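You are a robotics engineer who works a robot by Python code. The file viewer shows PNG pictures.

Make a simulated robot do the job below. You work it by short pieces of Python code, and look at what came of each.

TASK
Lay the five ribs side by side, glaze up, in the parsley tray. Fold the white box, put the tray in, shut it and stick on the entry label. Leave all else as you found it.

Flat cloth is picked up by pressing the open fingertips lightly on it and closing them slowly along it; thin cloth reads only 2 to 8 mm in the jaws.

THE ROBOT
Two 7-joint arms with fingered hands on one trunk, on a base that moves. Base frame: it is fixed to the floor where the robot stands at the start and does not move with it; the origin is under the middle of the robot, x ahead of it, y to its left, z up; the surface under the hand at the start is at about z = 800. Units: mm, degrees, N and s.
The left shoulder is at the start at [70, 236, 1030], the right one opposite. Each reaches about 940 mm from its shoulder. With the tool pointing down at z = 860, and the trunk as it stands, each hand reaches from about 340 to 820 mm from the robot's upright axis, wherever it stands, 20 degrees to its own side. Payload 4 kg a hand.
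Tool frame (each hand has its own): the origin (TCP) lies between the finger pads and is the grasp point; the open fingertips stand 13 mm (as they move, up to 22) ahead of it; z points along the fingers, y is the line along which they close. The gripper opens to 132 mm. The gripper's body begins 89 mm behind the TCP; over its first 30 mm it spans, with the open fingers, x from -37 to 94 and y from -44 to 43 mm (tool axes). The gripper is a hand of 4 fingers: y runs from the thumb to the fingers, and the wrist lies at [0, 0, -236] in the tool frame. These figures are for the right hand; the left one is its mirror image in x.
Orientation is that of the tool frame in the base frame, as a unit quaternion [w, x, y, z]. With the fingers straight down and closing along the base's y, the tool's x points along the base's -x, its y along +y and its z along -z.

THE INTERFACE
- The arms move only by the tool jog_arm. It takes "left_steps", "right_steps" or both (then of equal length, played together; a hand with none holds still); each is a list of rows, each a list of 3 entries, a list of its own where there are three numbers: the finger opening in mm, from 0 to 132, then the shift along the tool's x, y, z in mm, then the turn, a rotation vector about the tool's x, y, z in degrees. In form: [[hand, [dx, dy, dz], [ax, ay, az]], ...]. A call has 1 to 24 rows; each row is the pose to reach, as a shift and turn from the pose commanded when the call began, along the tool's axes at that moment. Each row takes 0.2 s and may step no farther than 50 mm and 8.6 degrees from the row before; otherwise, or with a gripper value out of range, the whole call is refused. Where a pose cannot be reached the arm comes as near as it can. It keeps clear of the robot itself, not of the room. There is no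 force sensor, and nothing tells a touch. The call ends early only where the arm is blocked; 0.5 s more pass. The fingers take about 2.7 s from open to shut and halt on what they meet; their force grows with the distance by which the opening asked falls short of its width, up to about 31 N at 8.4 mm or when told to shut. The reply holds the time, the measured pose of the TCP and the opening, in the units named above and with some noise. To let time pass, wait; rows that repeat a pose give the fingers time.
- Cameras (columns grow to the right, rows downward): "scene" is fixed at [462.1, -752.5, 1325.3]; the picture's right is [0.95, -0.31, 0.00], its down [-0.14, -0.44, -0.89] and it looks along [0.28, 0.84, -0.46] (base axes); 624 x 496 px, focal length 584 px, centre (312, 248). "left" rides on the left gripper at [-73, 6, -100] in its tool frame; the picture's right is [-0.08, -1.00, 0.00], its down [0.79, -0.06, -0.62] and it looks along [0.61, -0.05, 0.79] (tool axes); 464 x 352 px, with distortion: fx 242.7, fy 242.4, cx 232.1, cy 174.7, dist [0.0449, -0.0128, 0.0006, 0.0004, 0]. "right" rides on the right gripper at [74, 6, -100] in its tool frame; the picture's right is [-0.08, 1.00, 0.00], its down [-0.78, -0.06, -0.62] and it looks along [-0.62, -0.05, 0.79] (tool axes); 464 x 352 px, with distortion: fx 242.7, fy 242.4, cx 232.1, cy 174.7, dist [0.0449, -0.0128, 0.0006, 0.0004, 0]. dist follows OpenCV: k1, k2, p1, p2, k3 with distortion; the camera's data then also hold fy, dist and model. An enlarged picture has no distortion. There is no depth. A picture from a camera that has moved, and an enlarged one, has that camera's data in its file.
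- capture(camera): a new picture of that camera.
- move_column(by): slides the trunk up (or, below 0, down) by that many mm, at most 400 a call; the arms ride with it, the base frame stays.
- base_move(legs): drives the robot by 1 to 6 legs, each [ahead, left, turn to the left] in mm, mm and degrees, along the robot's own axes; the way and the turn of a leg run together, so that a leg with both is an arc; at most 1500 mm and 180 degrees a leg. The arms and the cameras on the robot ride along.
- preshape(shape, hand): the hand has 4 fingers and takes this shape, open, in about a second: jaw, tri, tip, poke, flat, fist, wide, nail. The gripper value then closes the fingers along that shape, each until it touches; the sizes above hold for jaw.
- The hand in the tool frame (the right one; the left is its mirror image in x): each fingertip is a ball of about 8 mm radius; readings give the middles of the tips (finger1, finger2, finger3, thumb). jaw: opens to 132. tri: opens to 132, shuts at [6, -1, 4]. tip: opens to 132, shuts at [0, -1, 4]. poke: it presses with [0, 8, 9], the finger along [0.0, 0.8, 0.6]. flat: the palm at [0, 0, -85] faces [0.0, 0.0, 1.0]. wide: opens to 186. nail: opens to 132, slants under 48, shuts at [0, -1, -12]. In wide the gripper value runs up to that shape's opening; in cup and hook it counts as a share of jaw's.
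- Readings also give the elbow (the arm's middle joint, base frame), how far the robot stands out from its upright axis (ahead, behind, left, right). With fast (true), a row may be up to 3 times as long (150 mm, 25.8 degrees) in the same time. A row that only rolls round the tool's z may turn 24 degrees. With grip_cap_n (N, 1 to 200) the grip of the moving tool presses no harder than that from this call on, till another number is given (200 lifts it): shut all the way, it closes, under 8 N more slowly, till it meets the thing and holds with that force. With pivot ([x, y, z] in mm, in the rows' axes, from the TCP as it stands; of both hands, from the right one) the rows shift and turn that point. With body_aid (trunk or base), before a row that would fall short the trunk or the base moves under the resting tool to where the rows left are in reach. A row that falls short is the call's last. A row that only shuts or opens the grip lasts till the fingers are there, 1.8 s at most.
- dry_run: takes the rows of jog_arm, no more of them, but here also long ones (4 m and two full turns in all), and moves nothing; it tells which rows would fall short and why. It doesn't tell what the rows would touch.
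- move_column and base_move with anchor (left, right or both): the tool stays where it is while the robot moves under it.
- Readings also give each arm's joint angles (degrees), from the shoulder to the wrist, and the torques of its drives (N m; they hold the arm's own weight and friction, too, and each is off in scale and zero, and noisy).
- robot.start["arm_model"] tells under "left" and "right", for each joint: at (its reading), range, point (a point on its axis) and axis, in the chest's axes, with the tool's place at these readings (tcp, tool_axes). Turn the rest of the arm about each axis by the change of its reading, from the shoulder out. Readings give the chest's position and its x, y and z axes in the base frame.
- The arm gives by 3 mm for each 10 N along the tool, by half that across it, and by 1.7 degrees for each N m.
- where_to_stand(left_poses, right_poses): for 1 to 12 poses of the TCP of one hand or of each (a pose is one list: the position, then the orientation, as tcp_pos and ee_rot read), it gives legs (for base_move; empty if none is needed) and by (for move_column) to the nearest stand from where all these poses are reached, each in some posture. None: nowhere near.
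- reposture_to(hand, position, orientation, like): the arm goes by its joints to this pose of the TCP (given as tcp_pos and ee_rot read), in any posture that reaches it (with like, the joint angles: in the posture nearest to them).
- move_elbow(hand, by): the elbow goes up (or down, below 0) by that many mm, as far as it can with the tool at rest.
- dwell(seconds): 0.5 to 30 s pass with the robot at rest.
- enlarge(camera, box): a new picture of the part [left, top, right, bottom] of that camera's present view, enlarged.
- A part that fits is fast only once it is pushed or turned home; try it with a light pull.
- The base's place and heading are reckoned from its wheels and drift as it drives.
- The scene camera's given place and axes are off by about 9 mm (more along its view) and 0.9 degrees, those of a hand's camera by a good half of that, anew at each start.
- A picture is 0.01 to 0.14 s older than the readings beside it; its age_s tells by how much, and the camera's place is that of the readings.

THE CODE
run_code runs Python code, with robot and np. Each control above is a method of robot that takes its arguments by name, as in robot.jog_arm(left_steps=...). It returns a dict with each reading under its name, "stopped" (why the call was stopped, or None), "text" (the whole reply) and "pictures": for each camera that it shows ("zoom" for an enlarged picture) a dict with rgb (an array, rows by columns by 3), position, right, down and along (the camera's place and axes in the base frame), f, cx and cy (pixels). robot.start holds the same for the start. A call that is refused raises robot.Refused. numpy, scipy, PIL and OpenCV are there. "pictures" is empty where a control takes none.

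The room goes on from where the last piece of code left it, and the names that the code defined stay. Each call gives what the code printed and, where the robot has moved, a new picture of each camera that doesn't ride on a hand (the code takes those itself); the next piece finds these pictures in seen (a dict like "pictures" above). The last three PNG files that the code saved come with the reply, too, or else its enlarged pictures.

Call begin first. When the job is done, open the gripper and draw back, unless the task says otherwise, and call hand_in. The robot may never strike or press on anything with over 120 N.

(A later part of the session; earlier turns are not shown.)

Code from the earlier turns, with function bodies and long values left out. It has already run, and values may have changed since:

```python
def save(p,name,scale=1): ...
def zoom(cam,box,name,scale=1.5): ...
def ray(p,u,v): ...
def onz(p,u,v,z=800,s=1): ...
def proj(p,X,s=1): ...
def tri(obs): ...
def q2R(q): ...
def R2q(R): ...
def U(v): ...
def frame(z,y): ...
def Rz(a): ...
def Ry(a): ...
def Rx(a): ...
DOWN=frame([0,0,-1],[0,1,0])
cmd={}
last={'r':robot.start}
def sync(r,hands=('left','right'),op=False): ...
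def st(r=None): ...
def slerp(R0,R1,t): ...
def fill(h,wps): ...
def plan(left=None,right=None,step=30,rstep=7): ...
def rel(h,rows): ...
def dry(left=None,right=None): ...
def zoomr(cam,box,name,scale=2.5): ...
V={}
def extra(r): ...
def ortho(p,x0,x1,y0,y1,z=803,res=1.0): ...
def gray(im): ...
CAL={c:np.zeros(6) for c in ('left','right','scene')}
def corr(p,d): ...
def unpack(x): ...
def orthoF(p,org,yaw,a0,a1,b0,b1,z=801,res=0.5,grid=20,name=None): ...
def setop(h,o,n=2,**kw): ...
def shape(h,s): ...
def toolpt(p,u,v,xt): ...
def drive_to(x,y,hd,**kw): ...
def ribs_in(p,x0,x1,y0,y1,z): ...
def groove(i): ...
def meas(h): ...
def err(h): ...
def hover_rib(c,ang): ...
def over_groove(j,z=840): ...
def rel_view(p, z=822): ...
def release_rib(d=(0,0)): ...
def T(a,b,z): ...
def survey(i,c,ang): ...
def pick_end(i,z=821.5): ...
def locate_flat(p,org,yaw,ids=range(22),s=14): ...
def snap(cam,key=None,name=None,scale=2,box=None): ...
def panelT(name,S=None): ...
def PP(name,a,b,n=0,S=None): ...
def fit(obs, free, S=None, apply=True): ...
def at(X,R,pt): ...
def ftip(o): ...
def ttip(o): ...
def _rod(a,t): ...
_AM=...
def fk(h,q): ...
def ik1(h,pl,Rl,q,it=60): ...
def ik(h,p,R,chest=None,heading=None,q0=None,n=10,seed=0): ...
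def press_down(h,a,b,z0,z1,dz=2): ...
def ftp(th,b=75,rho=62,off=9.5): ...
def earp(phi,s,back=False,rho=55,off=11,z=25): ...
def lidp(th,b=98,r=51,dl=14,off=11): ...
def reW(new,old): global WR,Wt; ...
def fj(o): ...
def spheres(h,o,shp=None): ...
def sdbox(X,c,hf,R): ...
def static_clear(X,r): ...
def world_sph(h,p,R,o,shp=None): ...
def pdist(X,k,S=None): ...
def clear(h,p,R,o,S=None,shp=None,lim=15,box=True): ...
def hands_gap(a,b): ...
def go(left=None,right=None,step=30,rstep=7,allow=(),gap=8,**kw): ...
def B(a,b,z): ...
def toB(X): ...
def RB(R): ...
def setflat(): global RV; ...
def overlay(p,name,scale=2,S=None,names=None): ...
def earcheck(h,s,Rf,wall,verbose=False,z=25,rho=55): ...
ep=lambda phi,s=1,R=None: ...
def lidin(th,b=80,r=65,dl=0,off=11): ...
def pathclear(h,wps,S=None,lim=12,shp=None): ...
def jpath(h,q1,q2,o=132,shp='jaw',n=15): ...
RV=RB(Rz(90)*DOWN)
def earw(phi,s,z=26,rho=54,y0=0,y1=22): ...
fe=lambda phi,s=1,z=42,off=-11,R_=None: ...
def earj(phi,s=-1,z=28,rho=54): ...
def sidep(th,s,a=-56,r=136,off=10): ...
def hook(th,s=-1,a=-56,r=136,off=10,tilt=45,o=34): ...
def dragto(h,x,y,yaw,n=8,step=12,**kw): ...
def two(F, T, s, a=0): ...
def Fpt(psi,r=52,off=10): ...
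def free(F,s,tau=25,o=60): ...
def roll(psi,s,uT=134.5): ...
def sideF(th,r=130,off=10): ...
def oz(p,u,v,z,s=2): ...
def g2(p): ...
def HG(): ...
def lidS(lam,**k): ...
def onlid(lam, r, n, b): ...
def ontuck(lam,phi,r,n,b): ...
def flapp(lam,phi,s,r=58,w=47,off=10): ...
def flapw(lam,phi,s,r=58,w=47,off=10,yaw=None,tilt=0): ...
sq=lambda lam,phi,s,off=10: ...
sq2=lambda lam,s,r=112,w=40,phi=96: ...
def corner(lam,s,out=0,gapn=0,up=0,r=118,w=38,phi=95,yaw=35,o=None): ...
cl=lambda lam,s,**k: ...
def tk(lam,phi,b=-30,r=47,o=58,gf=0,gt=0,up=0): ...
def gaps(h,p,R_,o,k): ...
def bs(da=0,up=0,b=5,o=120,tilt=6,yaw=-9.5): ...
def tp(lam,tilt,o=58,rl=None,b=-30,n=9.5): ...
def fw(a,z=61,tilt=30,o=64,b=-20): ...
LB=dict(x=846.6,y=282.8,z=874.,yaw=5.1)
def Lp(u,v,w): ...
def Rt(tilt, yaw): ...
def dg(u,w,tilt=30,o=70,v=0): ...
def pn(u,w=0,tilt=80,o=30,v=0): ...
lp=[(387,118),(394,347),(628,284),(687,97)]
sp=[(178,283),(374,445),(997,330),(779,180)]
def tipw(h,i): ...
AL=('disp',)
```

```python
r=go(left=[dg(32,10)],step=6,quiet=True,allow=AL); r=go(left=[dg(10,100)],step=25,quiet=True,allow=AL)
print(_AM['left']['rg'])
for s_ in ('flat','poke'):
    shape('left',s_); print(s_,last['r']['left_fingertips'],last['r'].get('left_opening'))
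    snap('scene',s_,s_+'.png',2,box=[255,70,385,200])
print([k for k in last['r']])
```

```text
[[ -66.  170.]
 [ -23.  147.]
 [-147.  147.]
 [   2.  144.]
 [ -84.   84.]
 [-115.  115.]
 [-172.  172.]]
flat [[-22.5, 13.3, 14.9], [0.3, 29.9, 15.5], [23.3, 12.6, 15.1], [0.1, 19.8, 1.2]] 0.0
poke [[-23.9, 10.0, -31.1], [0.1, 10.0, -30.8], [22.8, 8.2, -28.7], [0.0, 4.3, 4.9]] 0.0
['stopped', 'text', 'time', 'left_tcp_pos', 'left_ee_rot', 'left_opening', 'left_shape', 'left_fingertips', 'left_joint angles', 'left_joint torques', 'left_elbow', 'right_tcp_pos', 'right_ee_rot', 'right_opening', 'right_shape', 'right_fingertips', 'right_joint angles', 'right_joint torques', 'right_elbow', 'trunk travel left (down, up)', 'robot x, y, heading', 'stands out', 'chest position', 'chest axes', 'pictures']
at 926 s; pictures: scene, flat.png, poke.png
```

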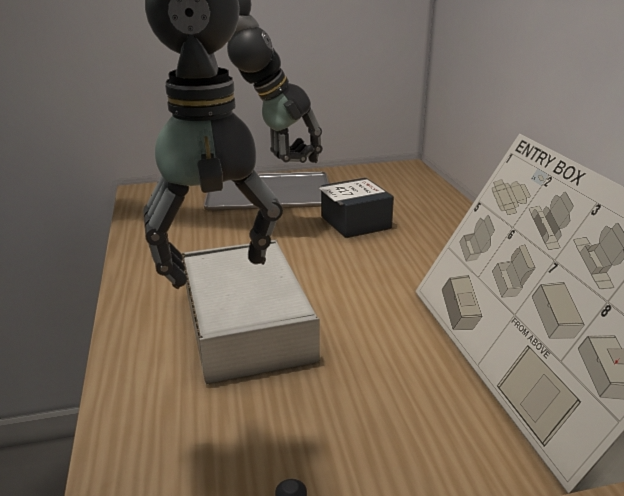

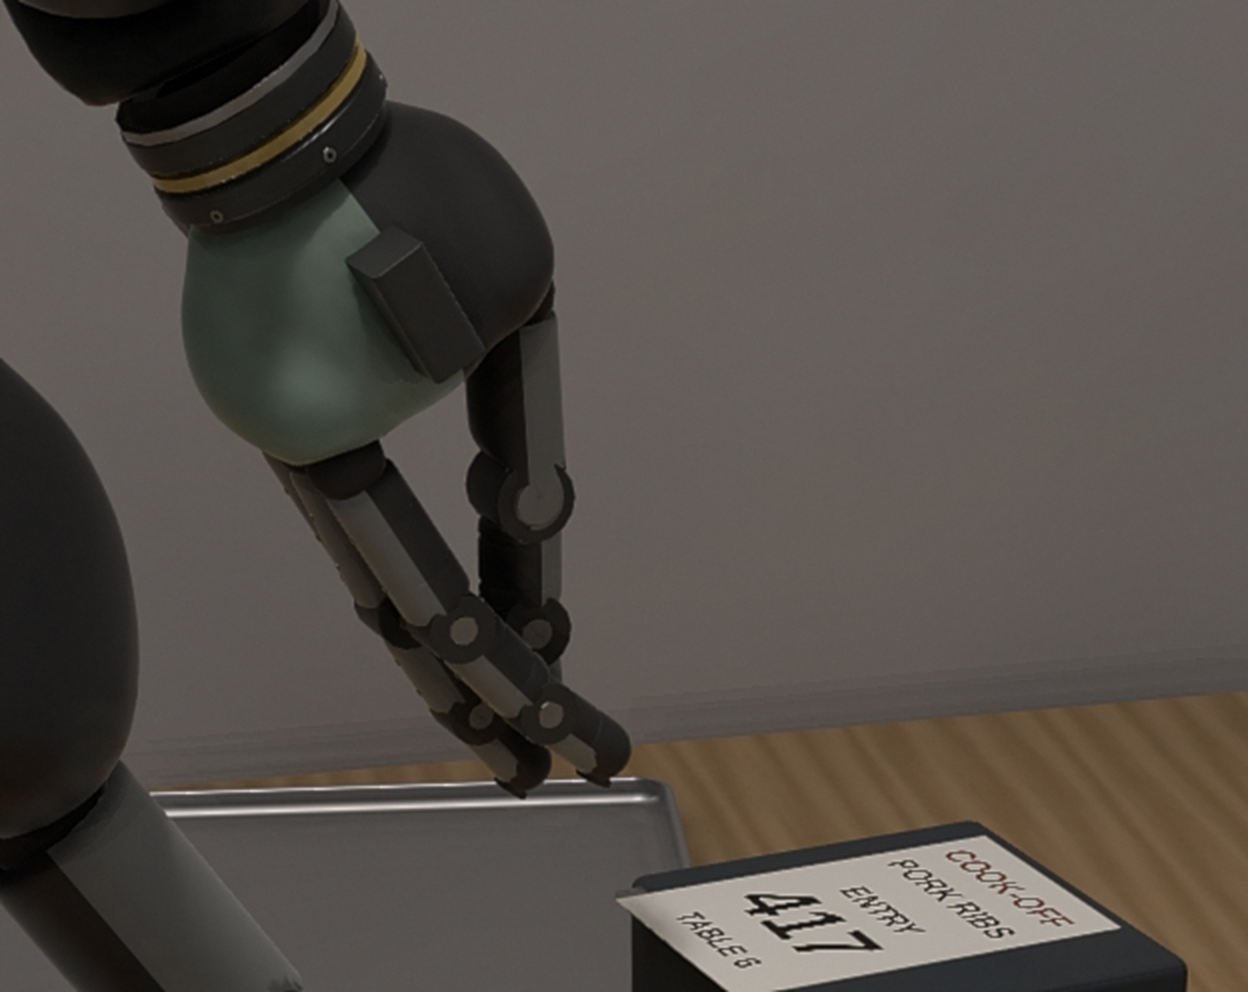

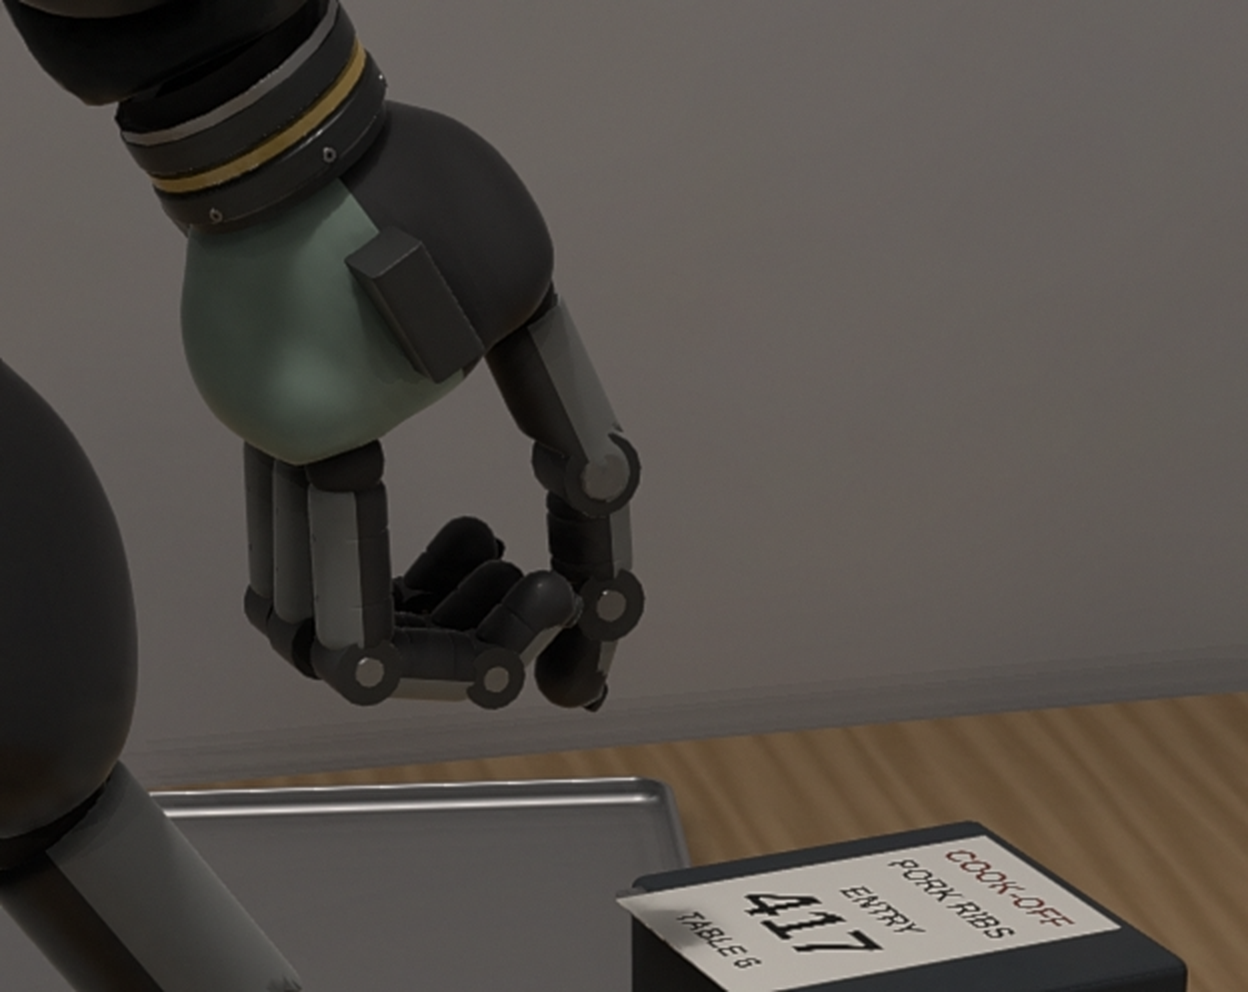

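```python
shape('left','jaw'); setop('left',70,6)
def tq(h='left',n=3):
    T=[last['r'][h+'_joint torques']]
    for i in range(n-1):
        r=robot.capture(camera=h); T.append(r.get(h+'_joint torques',T[0]))
    return np.mean(T,0)
r=go(left=[dg(55,10)],step=20,quiet=True,allow=AL)
r=go(left=[dg(50,4)],step=2,quiet=True,allow=AL); print('free',np.round(tq(),2))
r=go(left=[dg(50,-4)],step=2,quiet=True,allow=AL); print('press',np.round(tq(),2),np.round(meas('left')[0]-cmd['left'][0],1))
for u in (46,42,38):
    r=go(left=[dg(u,-4)],step=2,quiet=True,allow=AL); print(u,np.round(tq(),2),np.round(meas('left')[0]-cmd['left'][0],1),last['r']['left_fingertips'][3])
for u in (42,46,50):
    r=go(left=[dg(u,-4)],step=2,quiet=True,allow=AL); print(u,np.round(tq(),2),np.round(meas('left')[0]-cmd['left'][0],1),last['r']['left_fingertips'][3])
snap('scene','dz2','dz.png',2,box=[300,150,410,240])
r=go(left=[dg(50,10)],step=5,quiet=True,allow=AL); print('free',np.round(tq(),2))
```

```text
free [22.78  2.01  7.36 -0.68  0.85 -0.12 -0.16]
press [18.71  1.48  5.55  0.05  0.27  0.29 -0.17] [ 0.2 -0.7  3.6]
46 [17.58  0.5   5.16  0.01 -0.61  0.71 -0.24] [ 2.9 -0.7  4.1] [-0.4, -46.6, 4.1]
42 [16.66  0.98  4.73  0.03 -1.01  0.7  -0.22] [ 3.3 -2.2  4.5] [0.0, -45.7, 3.0]
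38 [15.46  1.72  4.28  0.54 -1.05  0.66 -0.15] [ 3.6 -1.2  3.7] [0.3, -45.3, 4.0]
42 [16.39  1.15  4.7  -0.04 -0.56  0.55 -0.16] [ 3.1 -1.2  5.8] [0.3, -43.0, 4.0]
46 [16.48  1.5   5.04 -1.06 -0.11  0.31 -0.2 ] [ 0.7 -1.7  7.3] [0.2, -40.2, 2.8]
50 [18.22  1.29  5.24 -1.52  0.54  0.14 -0.17] [ 0.8 -0.6  5.3] [-0.2, -43.4, 4.2]
free [23.03  1.92  7.53 -0.51  0.78 -0.05 -0.17]
at 940 s; pictures: scene, dz.png
```

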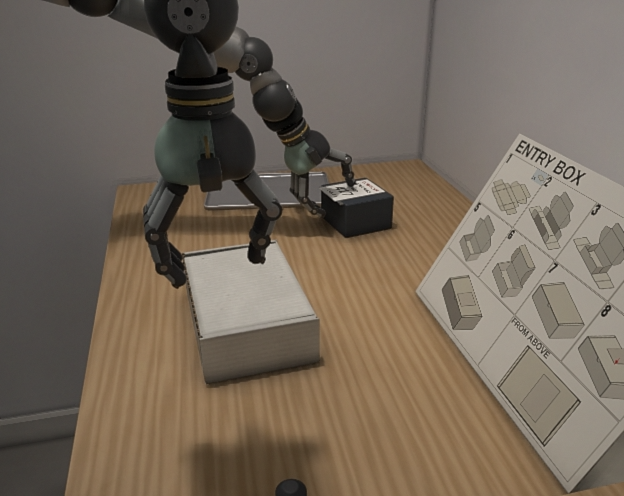

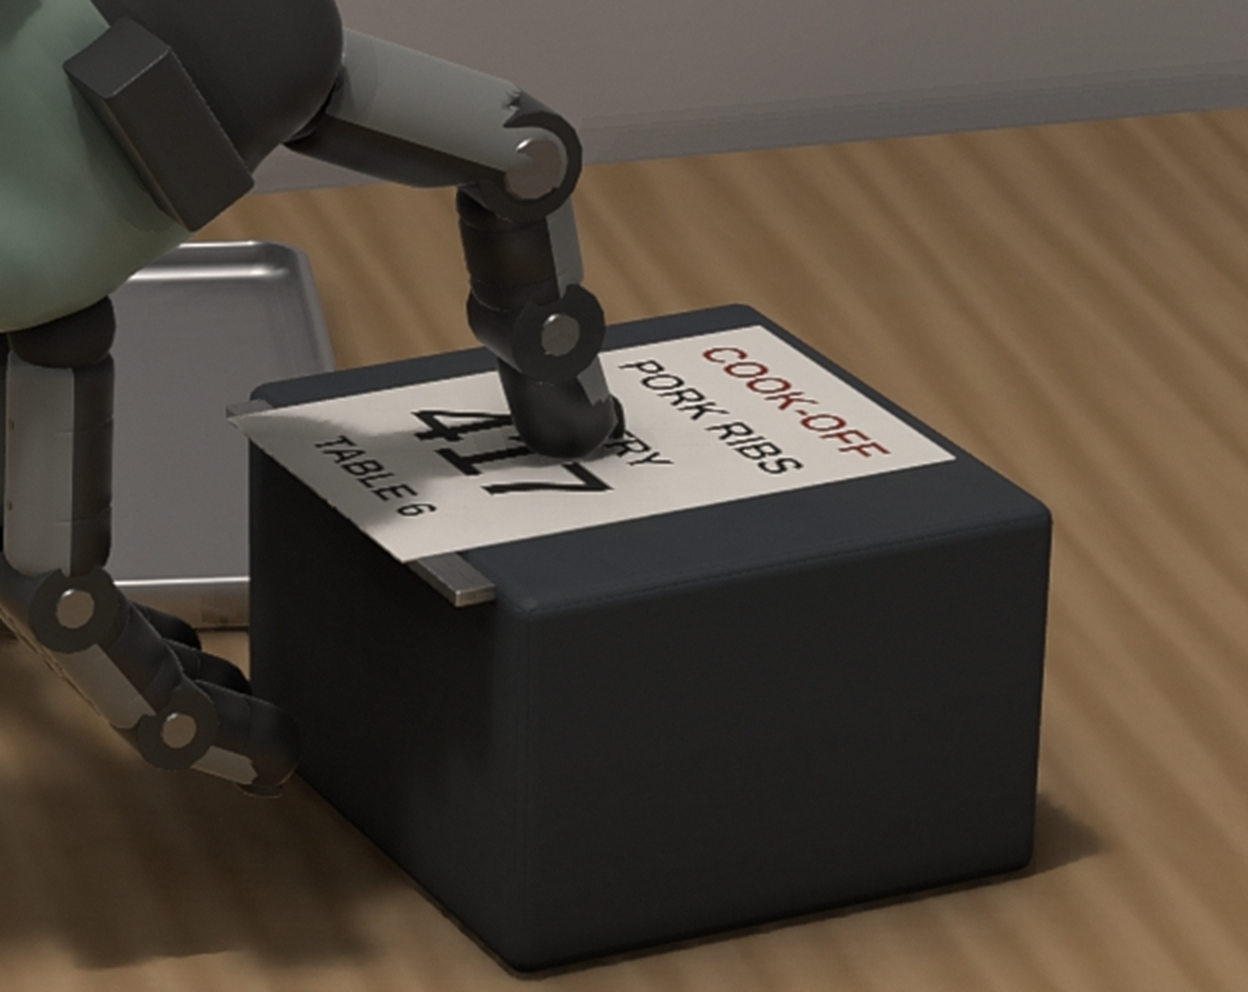

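```python
W=[dg(20,40),pn(-45,25,60,40),pn(-35,3,80,30)]
pathclear('left',W,lim=30)
r=go(left=W,step=20,quiet=True,allow=AL); st()
p=snap('left','l','l.png',2)
print(proj(p,[Lp(0,38,0),Lp(0,-38,0)],1))
```

```text
path 11 {'disp': (18, 'tT', 0), 'table': (26, 'f1', 10)}
left [808.2 283.1 875. ] err [ 0.3 -0.4 -0.5] rerr [-0.2 -0.1 -0.1] open 28.8 q [54, 39, -124, 65, 53, -40, -88] elb [396, 379, 1179]
right [ 540.3 -220.4 1041.9] err [ 0.3 -0.4  1.9] rerr [-0.2  0.1 -0.2] open 63.8 q [110, 33, -117, 115, -68, 8, -10] elb [420, -460, 1455]
t 942.8 base [83.5, -42.6, -3.2] chest [85.5, -41.7, 1360.5]
[[234.341  68.893]
 [226.821 175.742]]
at 943 s; pictures: scene, l.png
```

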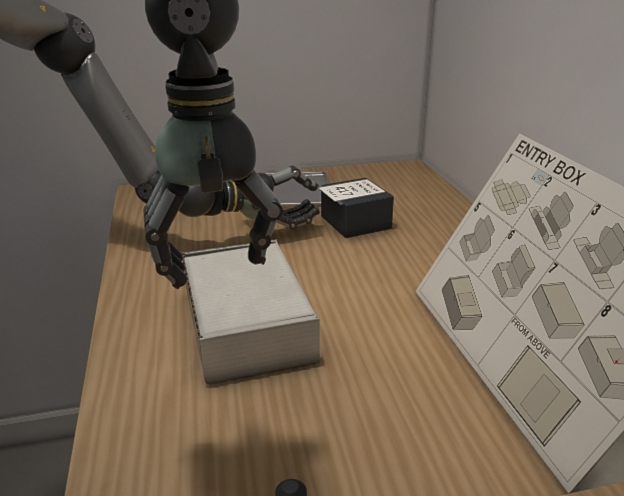

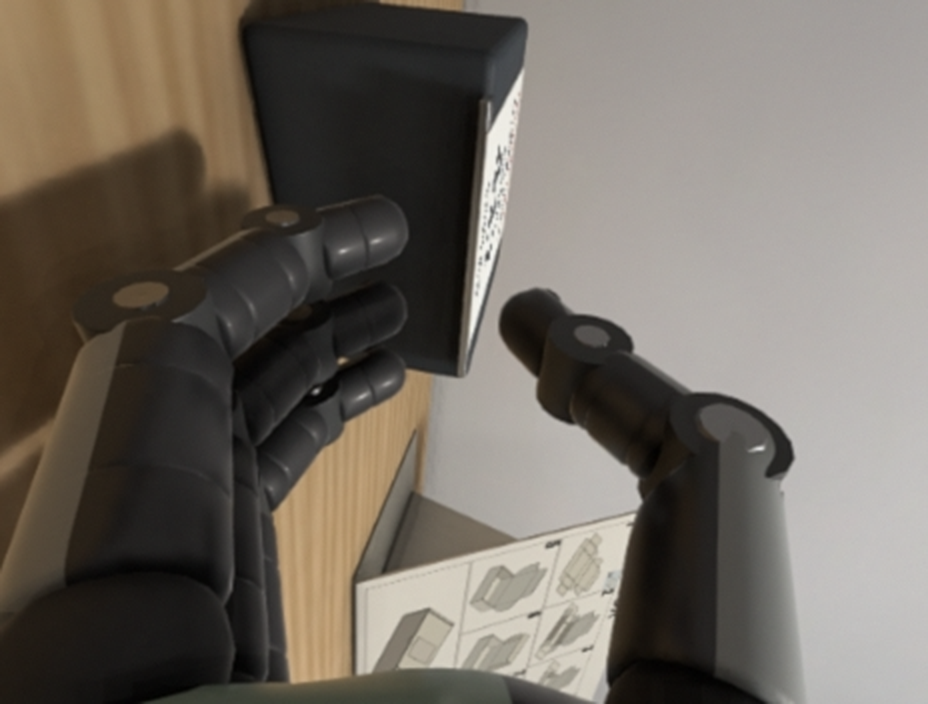

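```python
snap('left','lz','lz.png',2,box=[205,35,285,115]); snap('left','lz2','lz2.png',2,box=[195,120,275,200]); snap('scene','dz3','dz.png',2,box=[312,178,352,210])
print(CAL['left'])
```

```text
[ 4.381  1.705 -3.5   -0.214 -0.521  0.327]
at 943 s; pictures: lz.png, lz2.png, dz.png
```

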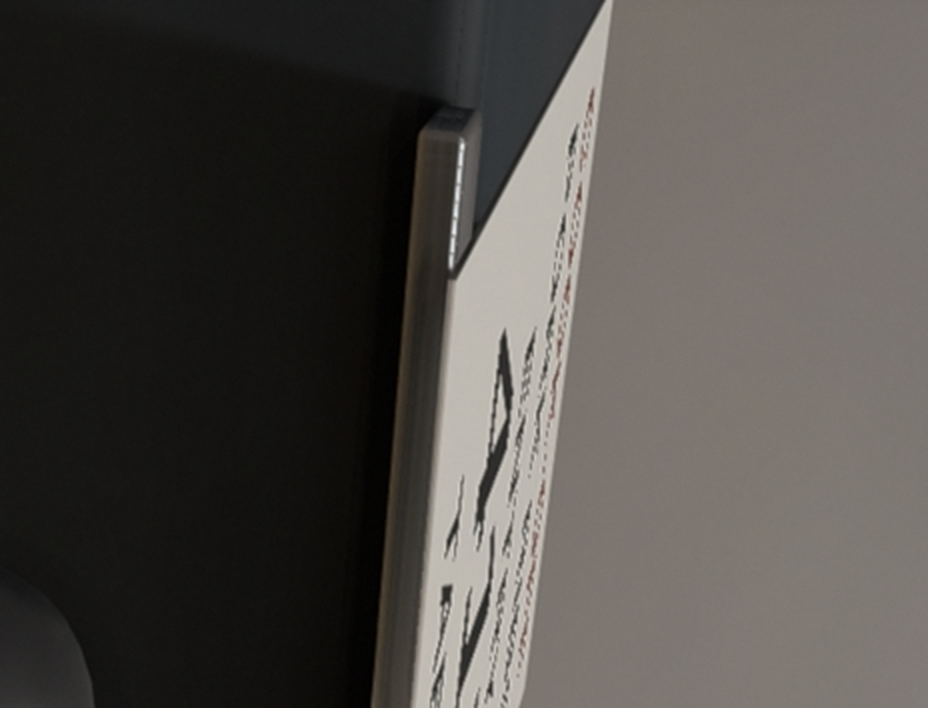

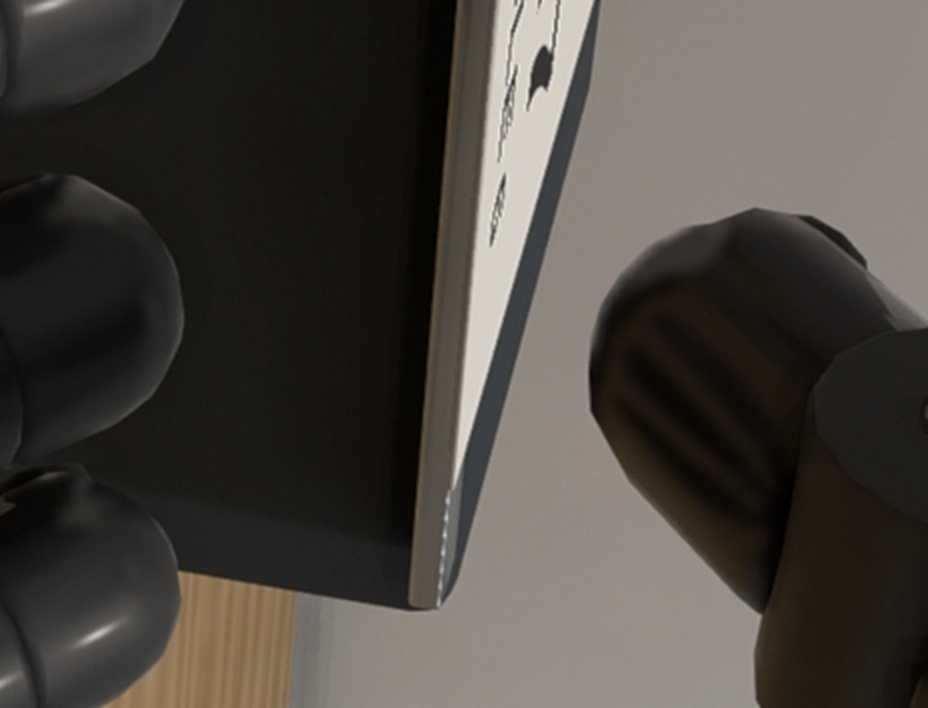

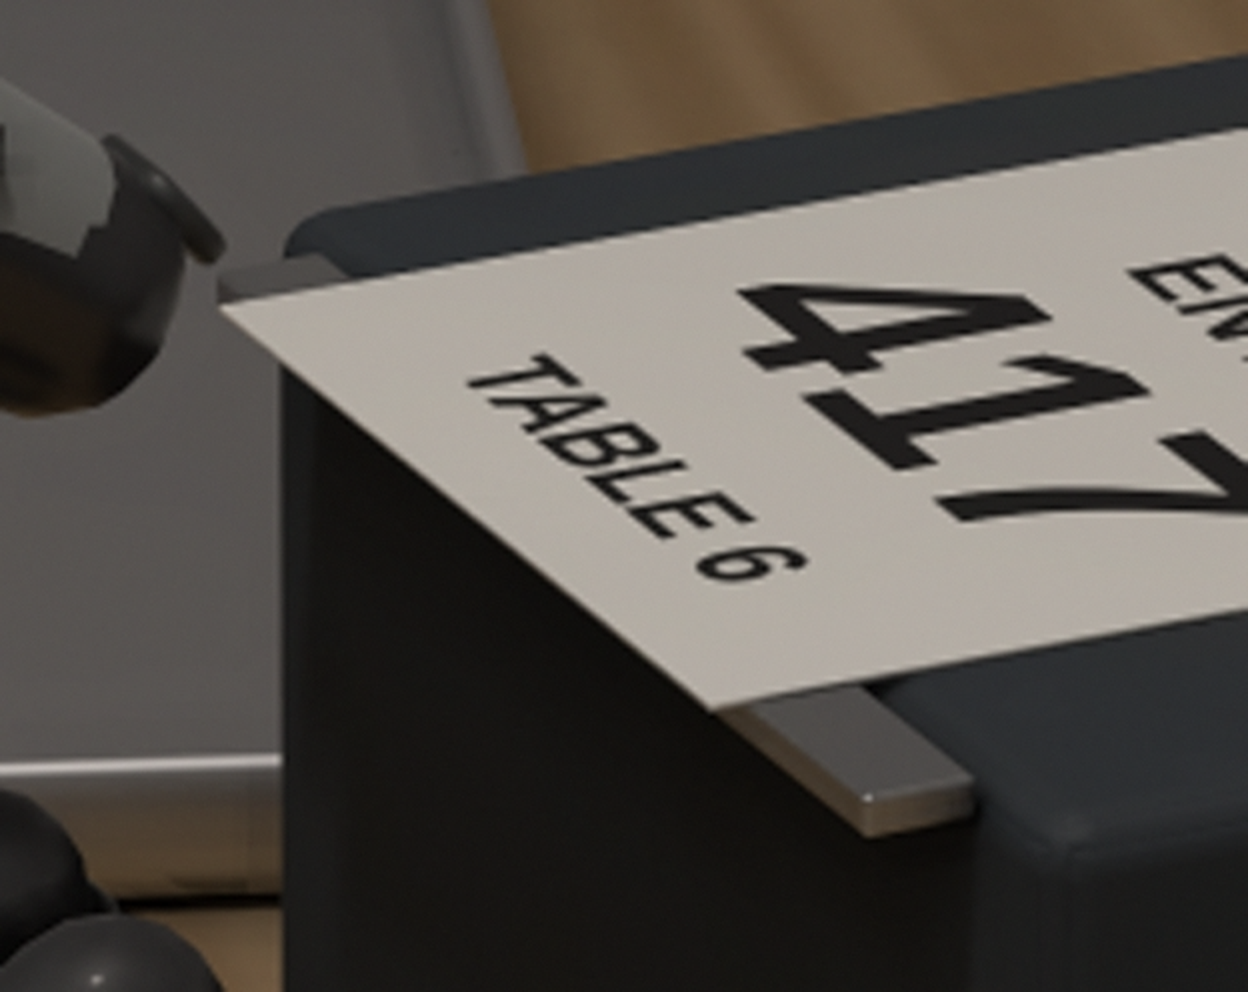

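```python
print(tri([(V['lz'],453,276,2),(V['dz3'],222,305,2)]), tri([(V['lz2'],452,490,2),(V['dz3'],712,709,2)]))
print('bar R end top front',tri([(V['lz2'],438,606,2),(V['dz3'],868,798,2)]),'bottom',tri([(V['lz2'],410,603,2),(V['dz3'],866,836,2)]))
print('bar L end top front',tri([(V['lz'],463,137,2),(V['dz3'],218,272,2)]))
print('thumb',tipw('left',3),'f',[np.round(tipw('left',i),1) for i in range(3)])
print(proj(V['dz3'],[tipw('left',3)]+[tipw('left',i) for i in range(3)],2))
print(proj(V['lz2'],[tipw('left',3)]+[tipw('left',i) for i in range(3)],2))
print(tri([(V['lz2'],715,345,2),(V['dz3'],62,288,2)]))
print([np.round(onz(V['dz3'],u,v,875,2),1) for u,v in ((712,709),(752,704),(868,798),(970,783))])
```

```text
(array([845.176, 325.329, 875.058]), [2.8, 2.8]) (array([851.679, 248.251, 875.087]), [2.7, 2.7])
bar R end top front (array([856.271, 232.398, 874.506]), [2.6, 2.6]) bottom (array([856.157, 232.272, 871.946]), [2.6, 2.6])
bar L end top front (array([847.452, 332.748, 874.473]), [2.9, 2.9])
thumb [813.971 284.048 893.774] f [array([807.6, 305.9, 853.2]), array([808.5, 282.9, 853.6]), array([809.7, 260.5, 853. ])]
[[ -19.369  274.04 ]
 [-210.297  743.361]
 [ -87.352  864.375]
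 [  41.264 1001.022]]
[[659.36  396.902]
 [-33.824  -5.332]
 [ -6.569 352.191]
 [  1.366 631.709]]
(array([819.728, 284.036, 894.521]), [2.3, 2.3])
[array([848.9, 242.2, 875. ]), array([851.6, 242.1, 875. ]), array([853. , 225.5, 875. ]), array([859.9, 225.5, 875. ])]
at 943 s; pictures: none, as the robot has not moved
```

```python
print(last['r']['stands out'],last['r']['trunk travel left (down, up)'])
LB.update(x=844.,y=286.8,z=875.,yaw=4.8)
def Rf(tilt,yaw):   # fingers far/up, thumb near/down
    t=np.radians(tilt); return Rz(yaw)*frame(np.array([np.sin(t),0,-np.cos(t)]),np.array([np.cos(t),0,np.sin(t)]))
FT=np.array([0,13,15.])
def rk(u,w,tilt=10,v=0): R_=Rf(tilt,LB['yaw']); return (at(Lp(u,v,9+w),R_,FT),R_,0)
for bx,by,hd,cz in ((200,0,-3,1200),(230,20,-5,1250),(230,20,-5,1180),(200,0,-15,1200),(250,30,-5,1250)):
    print(bx,by,hd,cz,[ik('left',*rk(u,w)[:2],chest=[bx+3,by,cz],heading=hd,q0=[90,20,-116,60,-60,0,130],n=1) for u,w in ((118,30),(118,0),(88,0))])
```

```text
[728.0, 288.0, 516.0, 475.0] [-842.0, 98.0]
200 0 -3 1200 [[([104, 25, -124, 49, -68, 22, 125], 16, [608, 336, 1266])], [([101, 25, -121, 48, -67, 20, 125], 17, [611, 338, 1247])], [([103, 32, -120, 62, -67, 14, 130], 17, [595, 375, 1258])]]
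230 20 -5 1250 [[([101, 34, -118, 65, -67, 11, 133], 17, [634, 394, 1296])], [([97, 34, -116, 63, -65, 8, 131], 19, [636, 393, 1275])], [([99, 39, -115, 74, -66, 5, 136], 18, [623, 419, 1281])]]
230 20 -5 1180 [[([111, 33, -123, 67, -69, 18, 134], 15, [625, 390, 1273])], [([107, 34, -121, 66, -68, 15, 133], 16, [629, 392, 1254])], [([109, 39, -120, 77, -68, 11, 138], 16, [614, 418, 1260])]]
200 0 -15 1200 [[([110, 48, -122, 67, -71, 13, 129], 13, [624, 381, 1271])], [([105, 49, -120, 67, -69, 10, 128], 15, [627, 382, 1253])], [([108, 54, -120, 77, -70, 7, 133], 14, [610, 408, 1256])]]
250 30 -5 1250 [[([102, 37, -118, 72, -67, 8, 137], 17, [646, 417, 1301])], [([98, 37, -115, 71, -65, 6, 135], 19, [649, 417, 1280])], [([99, 41, -115, 80, -66, 3, 140], 18, [636, 439, 1284])]]
at 943 s; pictures: none, as the robot has not moved
```

```python
import linecache
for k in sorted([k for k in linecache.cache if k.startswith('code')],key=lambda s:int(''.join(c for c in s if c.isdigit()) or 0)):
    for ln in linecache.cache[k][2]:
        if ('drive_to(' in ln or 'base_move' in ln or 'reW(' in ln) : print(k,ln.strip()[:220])
print(robot.start.get('stands out'))
```

```text
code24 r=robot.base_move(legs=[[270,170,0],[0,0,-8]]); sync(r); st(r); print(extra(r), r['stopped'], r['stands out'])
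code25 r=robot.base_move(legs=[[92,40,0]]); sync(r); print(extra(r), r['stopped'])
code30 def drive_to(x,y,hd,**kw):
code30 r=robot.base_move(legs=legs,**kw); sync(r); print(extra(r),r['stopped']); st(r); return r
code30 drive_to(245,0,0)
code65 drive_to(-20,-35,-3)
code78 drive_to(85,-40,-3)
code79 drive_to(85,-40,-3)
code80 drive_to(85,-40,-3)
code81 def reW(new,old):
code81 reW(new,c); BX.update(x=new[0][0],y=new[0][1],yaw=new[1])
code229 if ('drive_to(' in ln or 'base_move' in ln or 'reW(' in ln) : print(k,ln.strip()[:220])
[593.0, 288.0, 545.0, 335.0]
at 943 s; pictures: none, as the robot has not moved
```

```python
W=[pn(-60,40,70,30),(np.array([740,270,1000.]),Rt(25,4.8),30),(np.array([700,250,1080.]),Rt(0,4.8),30)]
pathclear('left',W,lim=30)
r=go(left=W,right=[(np.array([470,-250,1040.]),RV,64),(np.array([420,-270,1040.]),RV,64),(np.array([410,-270,1040.]),RV,64)],step=25,quiet=True,allow=AL); st()
W=[(np.array([700,250,1080.]),Rz(90+4.8+a)*DOWN,30) for a in (60,120,180)]
r=go(left=W,step=25,rstep=8,quiet=True); st()
snap('scene','pre',None)
drive_to(230,20,-5)
r=robot.move_column(by=-110); sync(r); last['r']=r; st()
shape('left','flat')
snap('left','l','l.png',2); snap('scene','s','s.png',2)
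```

```text
path 18 {}
left [ 699.8  249.4 1082.3] err [-0.2 -0.6  2.3] rerr [-0.3  0.2 -0. ] open 29.5 q [104, 42, -107, 79, -84, 12, -46] elb [446, 384, 1418]
right [ 410.6 -271.4 1042.4] err [ 0.6 -1.4  2.4] rerr [-0.2  0.1 -0.2] open 63.8 q [115, 48, -120, 143, -70, 1, 0] elb [364, -532, 1452]
t 946.4 base [83.5, -42.7, -3.2] chest [85.5, -41.9, 1360.5]
left [ 701.1  250.  1080. ] err [1.1 0.  0. ] rerr [-0.3 -0.2  0.1] open 29.5 q [111, 41, -120, 81, -76, 18, 137] elb [445, 380, 1450]
right [ 410.9 -271.1 1042.4] err [ 0.9 -1.1  2.4] rerr [-0.2  0.1 -0.2] open 63.8 q [114, 47, -121, 143, -70, 0, 0] elb [365, -531, 1452]
t 951.6 base [83.5, -42.6, -3.2] chest [86.3, -44.3, 1364.4]
[] None
left [ 859.4  292.5 1082.3] err [0. 0. 0.] rerr [0. 0. 0.] open 29.5 q [111, 40, -120, 81, -76, 18, 137] elb [610, 431, 1449]
right [ 553.6 -218.8 1041.5] err [0. 0. 0.] rerr [0. 0. 0.] open 63.8 q [114, 47, -121, 142, -70, 0, 0] elb [498, -477, 1454]
t 954.1 base [230.4, 22.1, -5.2] chest [234.9, 20.3, 1363.7]
left [858.5 292.7 972.3] err [0. 0. 0.] rerr [0. 0. 0.] open 29.5 q [111, 40, -120, 81, -76, 18, 137] elb [605, 428, 1338]
right [ 552.6 -219.   932.3] err [0. 0. 0.] rerr [0. 0. 0.] open 63.8 q [114, 47, -120, 143, -70, 1, 0] elb [497, -475, 1342]
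t 956.0 base [230.5, 22.1, -5.2] chest [234.6, 20.9, 1253.0]
at 957 s; pictures: scene, l.png, s.png
```

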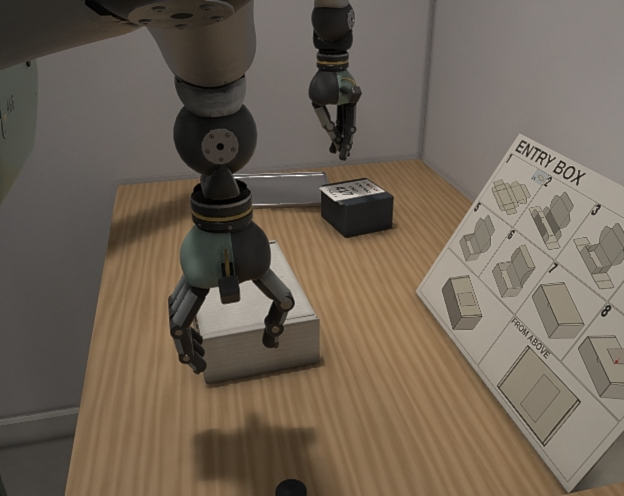

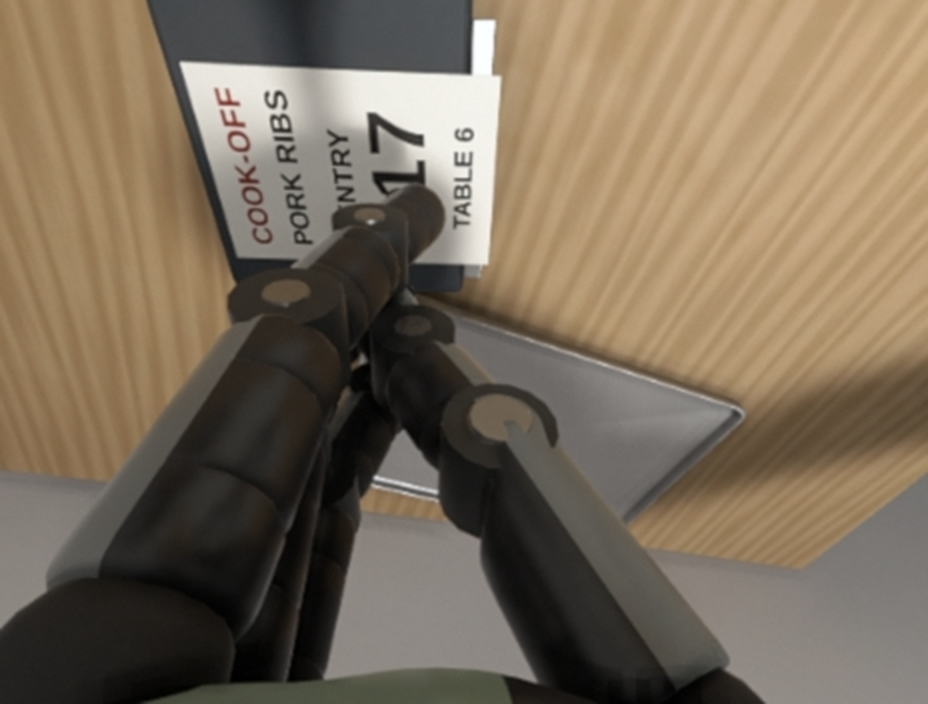

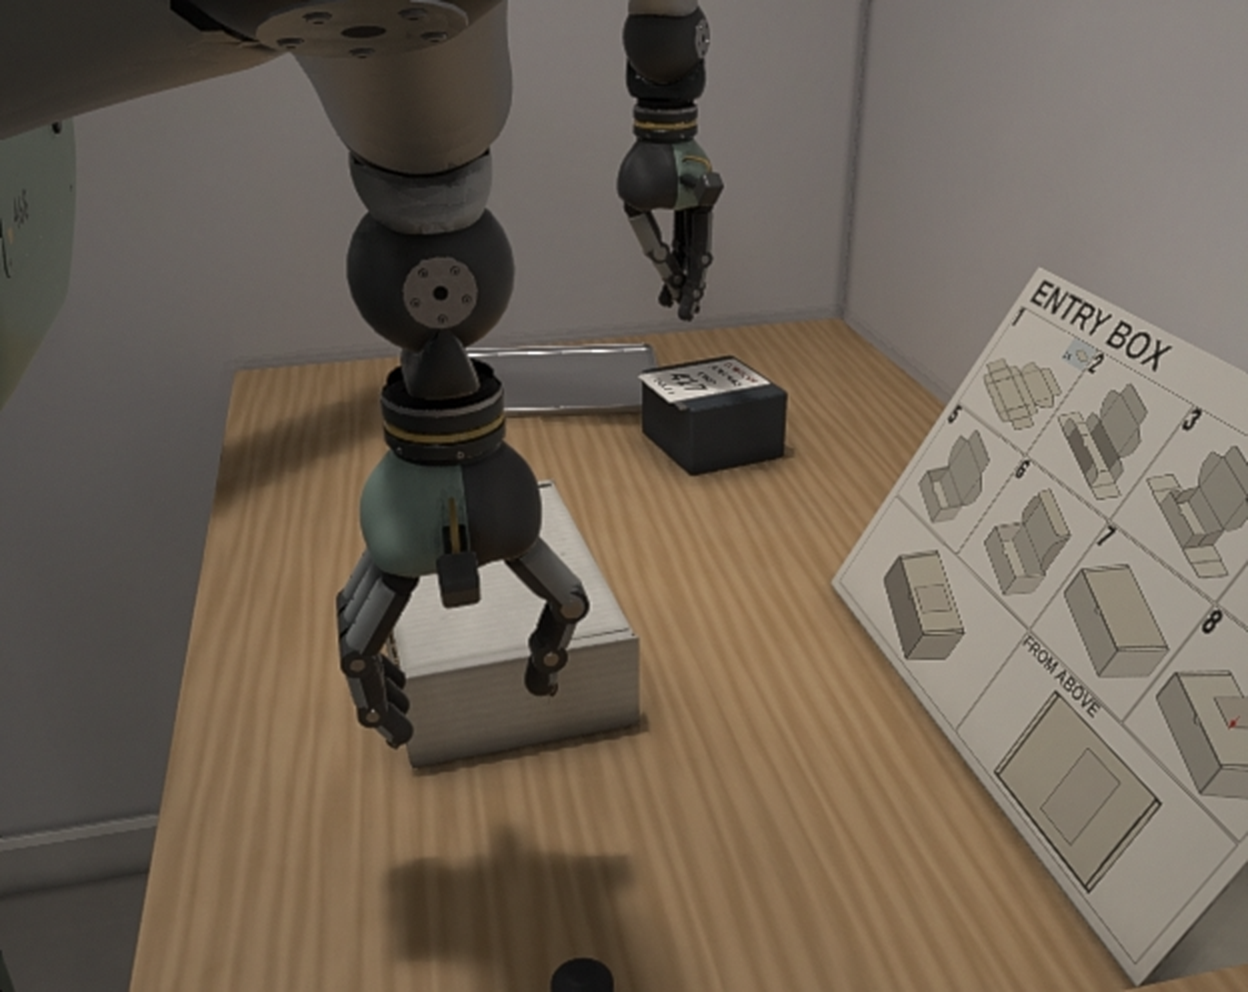

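```python
lp=[(488,264),(501,76),(180,62),(240,257)]
for z in (872,875,878):
    C=np.array([onz(V['l'],u,v,z,2) for u,v in lp]); print(z,np.round(C[:,:2],1).tolist(),np.round([np.linalg.norm(C[i]-C[(i+1)%4]) for i in range(4)],1))
C=np.array([onz(V['l'],u,v,875,2) for u,v in lp]); d=(C[2]+C[3]-C[0]-C[1])/2; yw=np.degrees(np.arctan2(d[1],d[0])); c=C.mean(0); print(c,yw)
n0=c-Rz(yw).apply([57.5,0,0]); LB.update(x=n0[0],y=n0[1],yaw=yw); print(LB)
print(last['r']['left_fingertips'])
r=go(left=[rk(118,40),rk(118,12)],step=15,quiet=True,allow=AL); st()
snap('left','l','l.png',2); snap('scene','dz2','dz.png',2,box=[340,150,410,206])
```

```text
872 [[841.6, 329.0], [848.2, 252.3], [963.6, 262.4], [955.9, 339.3]] [ 76.9 115.8  77.3 114.8]
875 [[841.9, 327.4], [848.5, 251.9], [962.1, 261.8], [954.6, 337.6]] [ 75.8 114.1  76.2 113.1]
878 [[842.3, 325.8], [848.7, 251.4], [960.7, 261.2], [953.2, 335.9]] [ 74.7 112.4  75.1 111.4]
[901.778 294.658 875.   ] 5.082338012479038
{'x': np.float64(844.5042762236484), 'y': np.float64(289.56404442200227), 'z': 875.0, 'yaw': np.float64(5.082338012479038)}
[[-22.7, 11.2, 14.5], [0.0, 29.7, 16.4], [23.3, 11.5, 14.1], [-0.1, 20.0, 1.7]]
left [948.7 298.1 905.6] err [ 2.  -0.6 -2.9] rerr [-0.2  0.3 -0.2] open 0.2 q [101, 34, -122, 66, -63, 12, 134] elb [635, 397, 1293]
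right [ 551.9 -219.7  932. ] err [-0.7 -0.7 -0.3] rerr [0. 0. 0.] open 63.8 q [114, 47, -121, 143, -70, 0, 0] elb [497, -475, 1342]
t 960.0 base [230.5, 22.1, -5.2] chest [235.3, 19.5, 1252.2]
at 960 s; pictures: scene, l.png, dz.png
```

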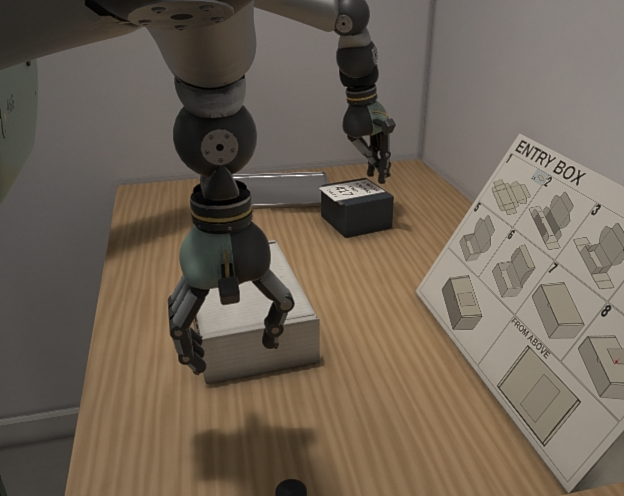

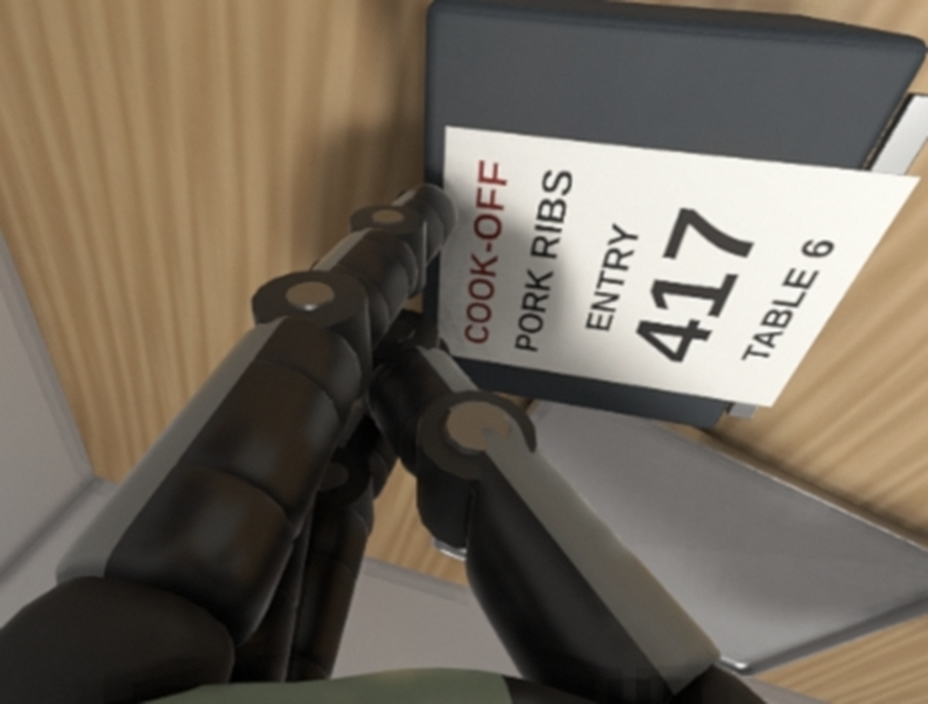

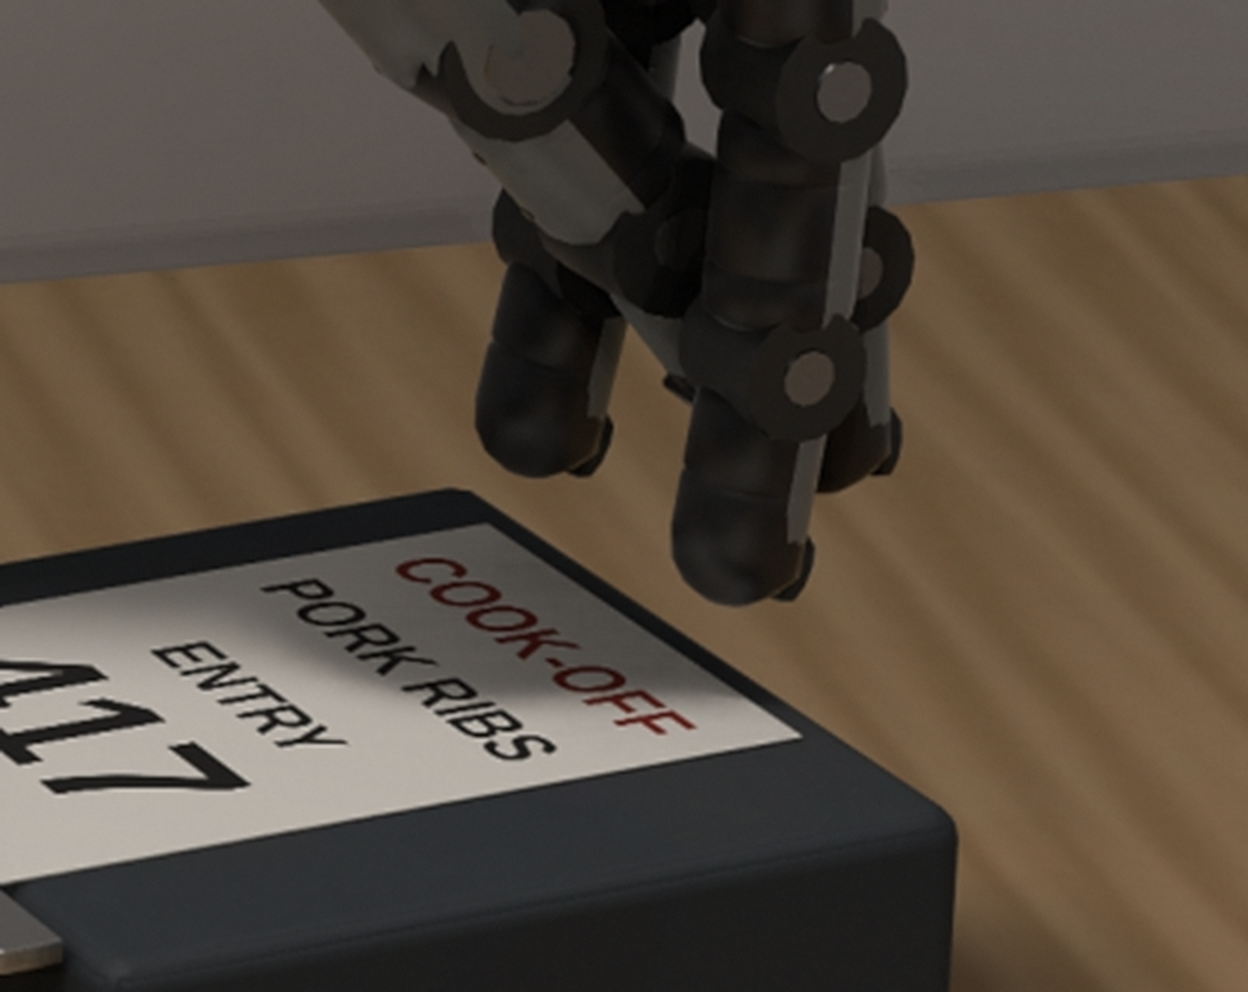

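```python
r=go(left=[rk(112,45)],step=15,quiet=True,allow=AL)
shape('left','jaw'); setop('left',76,6)
def rj(u,w,tilt=-3,v=0,o=76): R_=Rf(tilt,LB['yaw']); return (at(Lp(u,v,10.5+w),R_,ftip(o)),R_,o)
print(ik('left',*rj(117,0)[:2],q0=[101,34,-122,66,-63,12,134],n=1))
r=go(left=[rj(115,35),rj(115,7)],step=12,quiet=True,allow=AL); st(); print(last['r']['left_fingertips'],[np.round(tipw('left',i),1) for i in range(4)])
snap('left','l','l.png',2); snap('left','lz','lz.png',2,box=[90,50,210,170]); snap('scene','dz2','dz.png',2,box=[345,160,400,204])
```

```text
[([98, 26, -127, 52, -70, 28, 128], 14, [656, 348, 1282])]
left [915.7 295.7 897.7] err [ 1.7 -0.  -1.9] rerr [-0.1 -0.  -0.3] open 76.5 q [99, 27, -126, 53, -71, 27, 127] elb [651, 354, 1286]
right [ 551.7 -219.7  931.7] err [-0.9 -0.7 -0.6] rerr [0. 0. 0.] open 63.8 q [114, 48, -120, 143, -70, 0, 0] elb [494, -479, 1342]
t 966.5 base [230.5, 22.1, -5.2] chest [235.4, 19.4, 1251.2]
[[-22.6, 46.2, 4.8], [0.3, 44.6, 4.5], [23.0, 45.9, 5.3], [-0.2, -48.2, 4.4]] [array([963.3, 277. , 890.5]), array([959.8, 299.7, 890.9]), array([959.2, 322.4, 890. ]), array([867.5, 291.5, 895.8])]
at 966 s; pictures: scene, l.png, lz.png, dz.png
```

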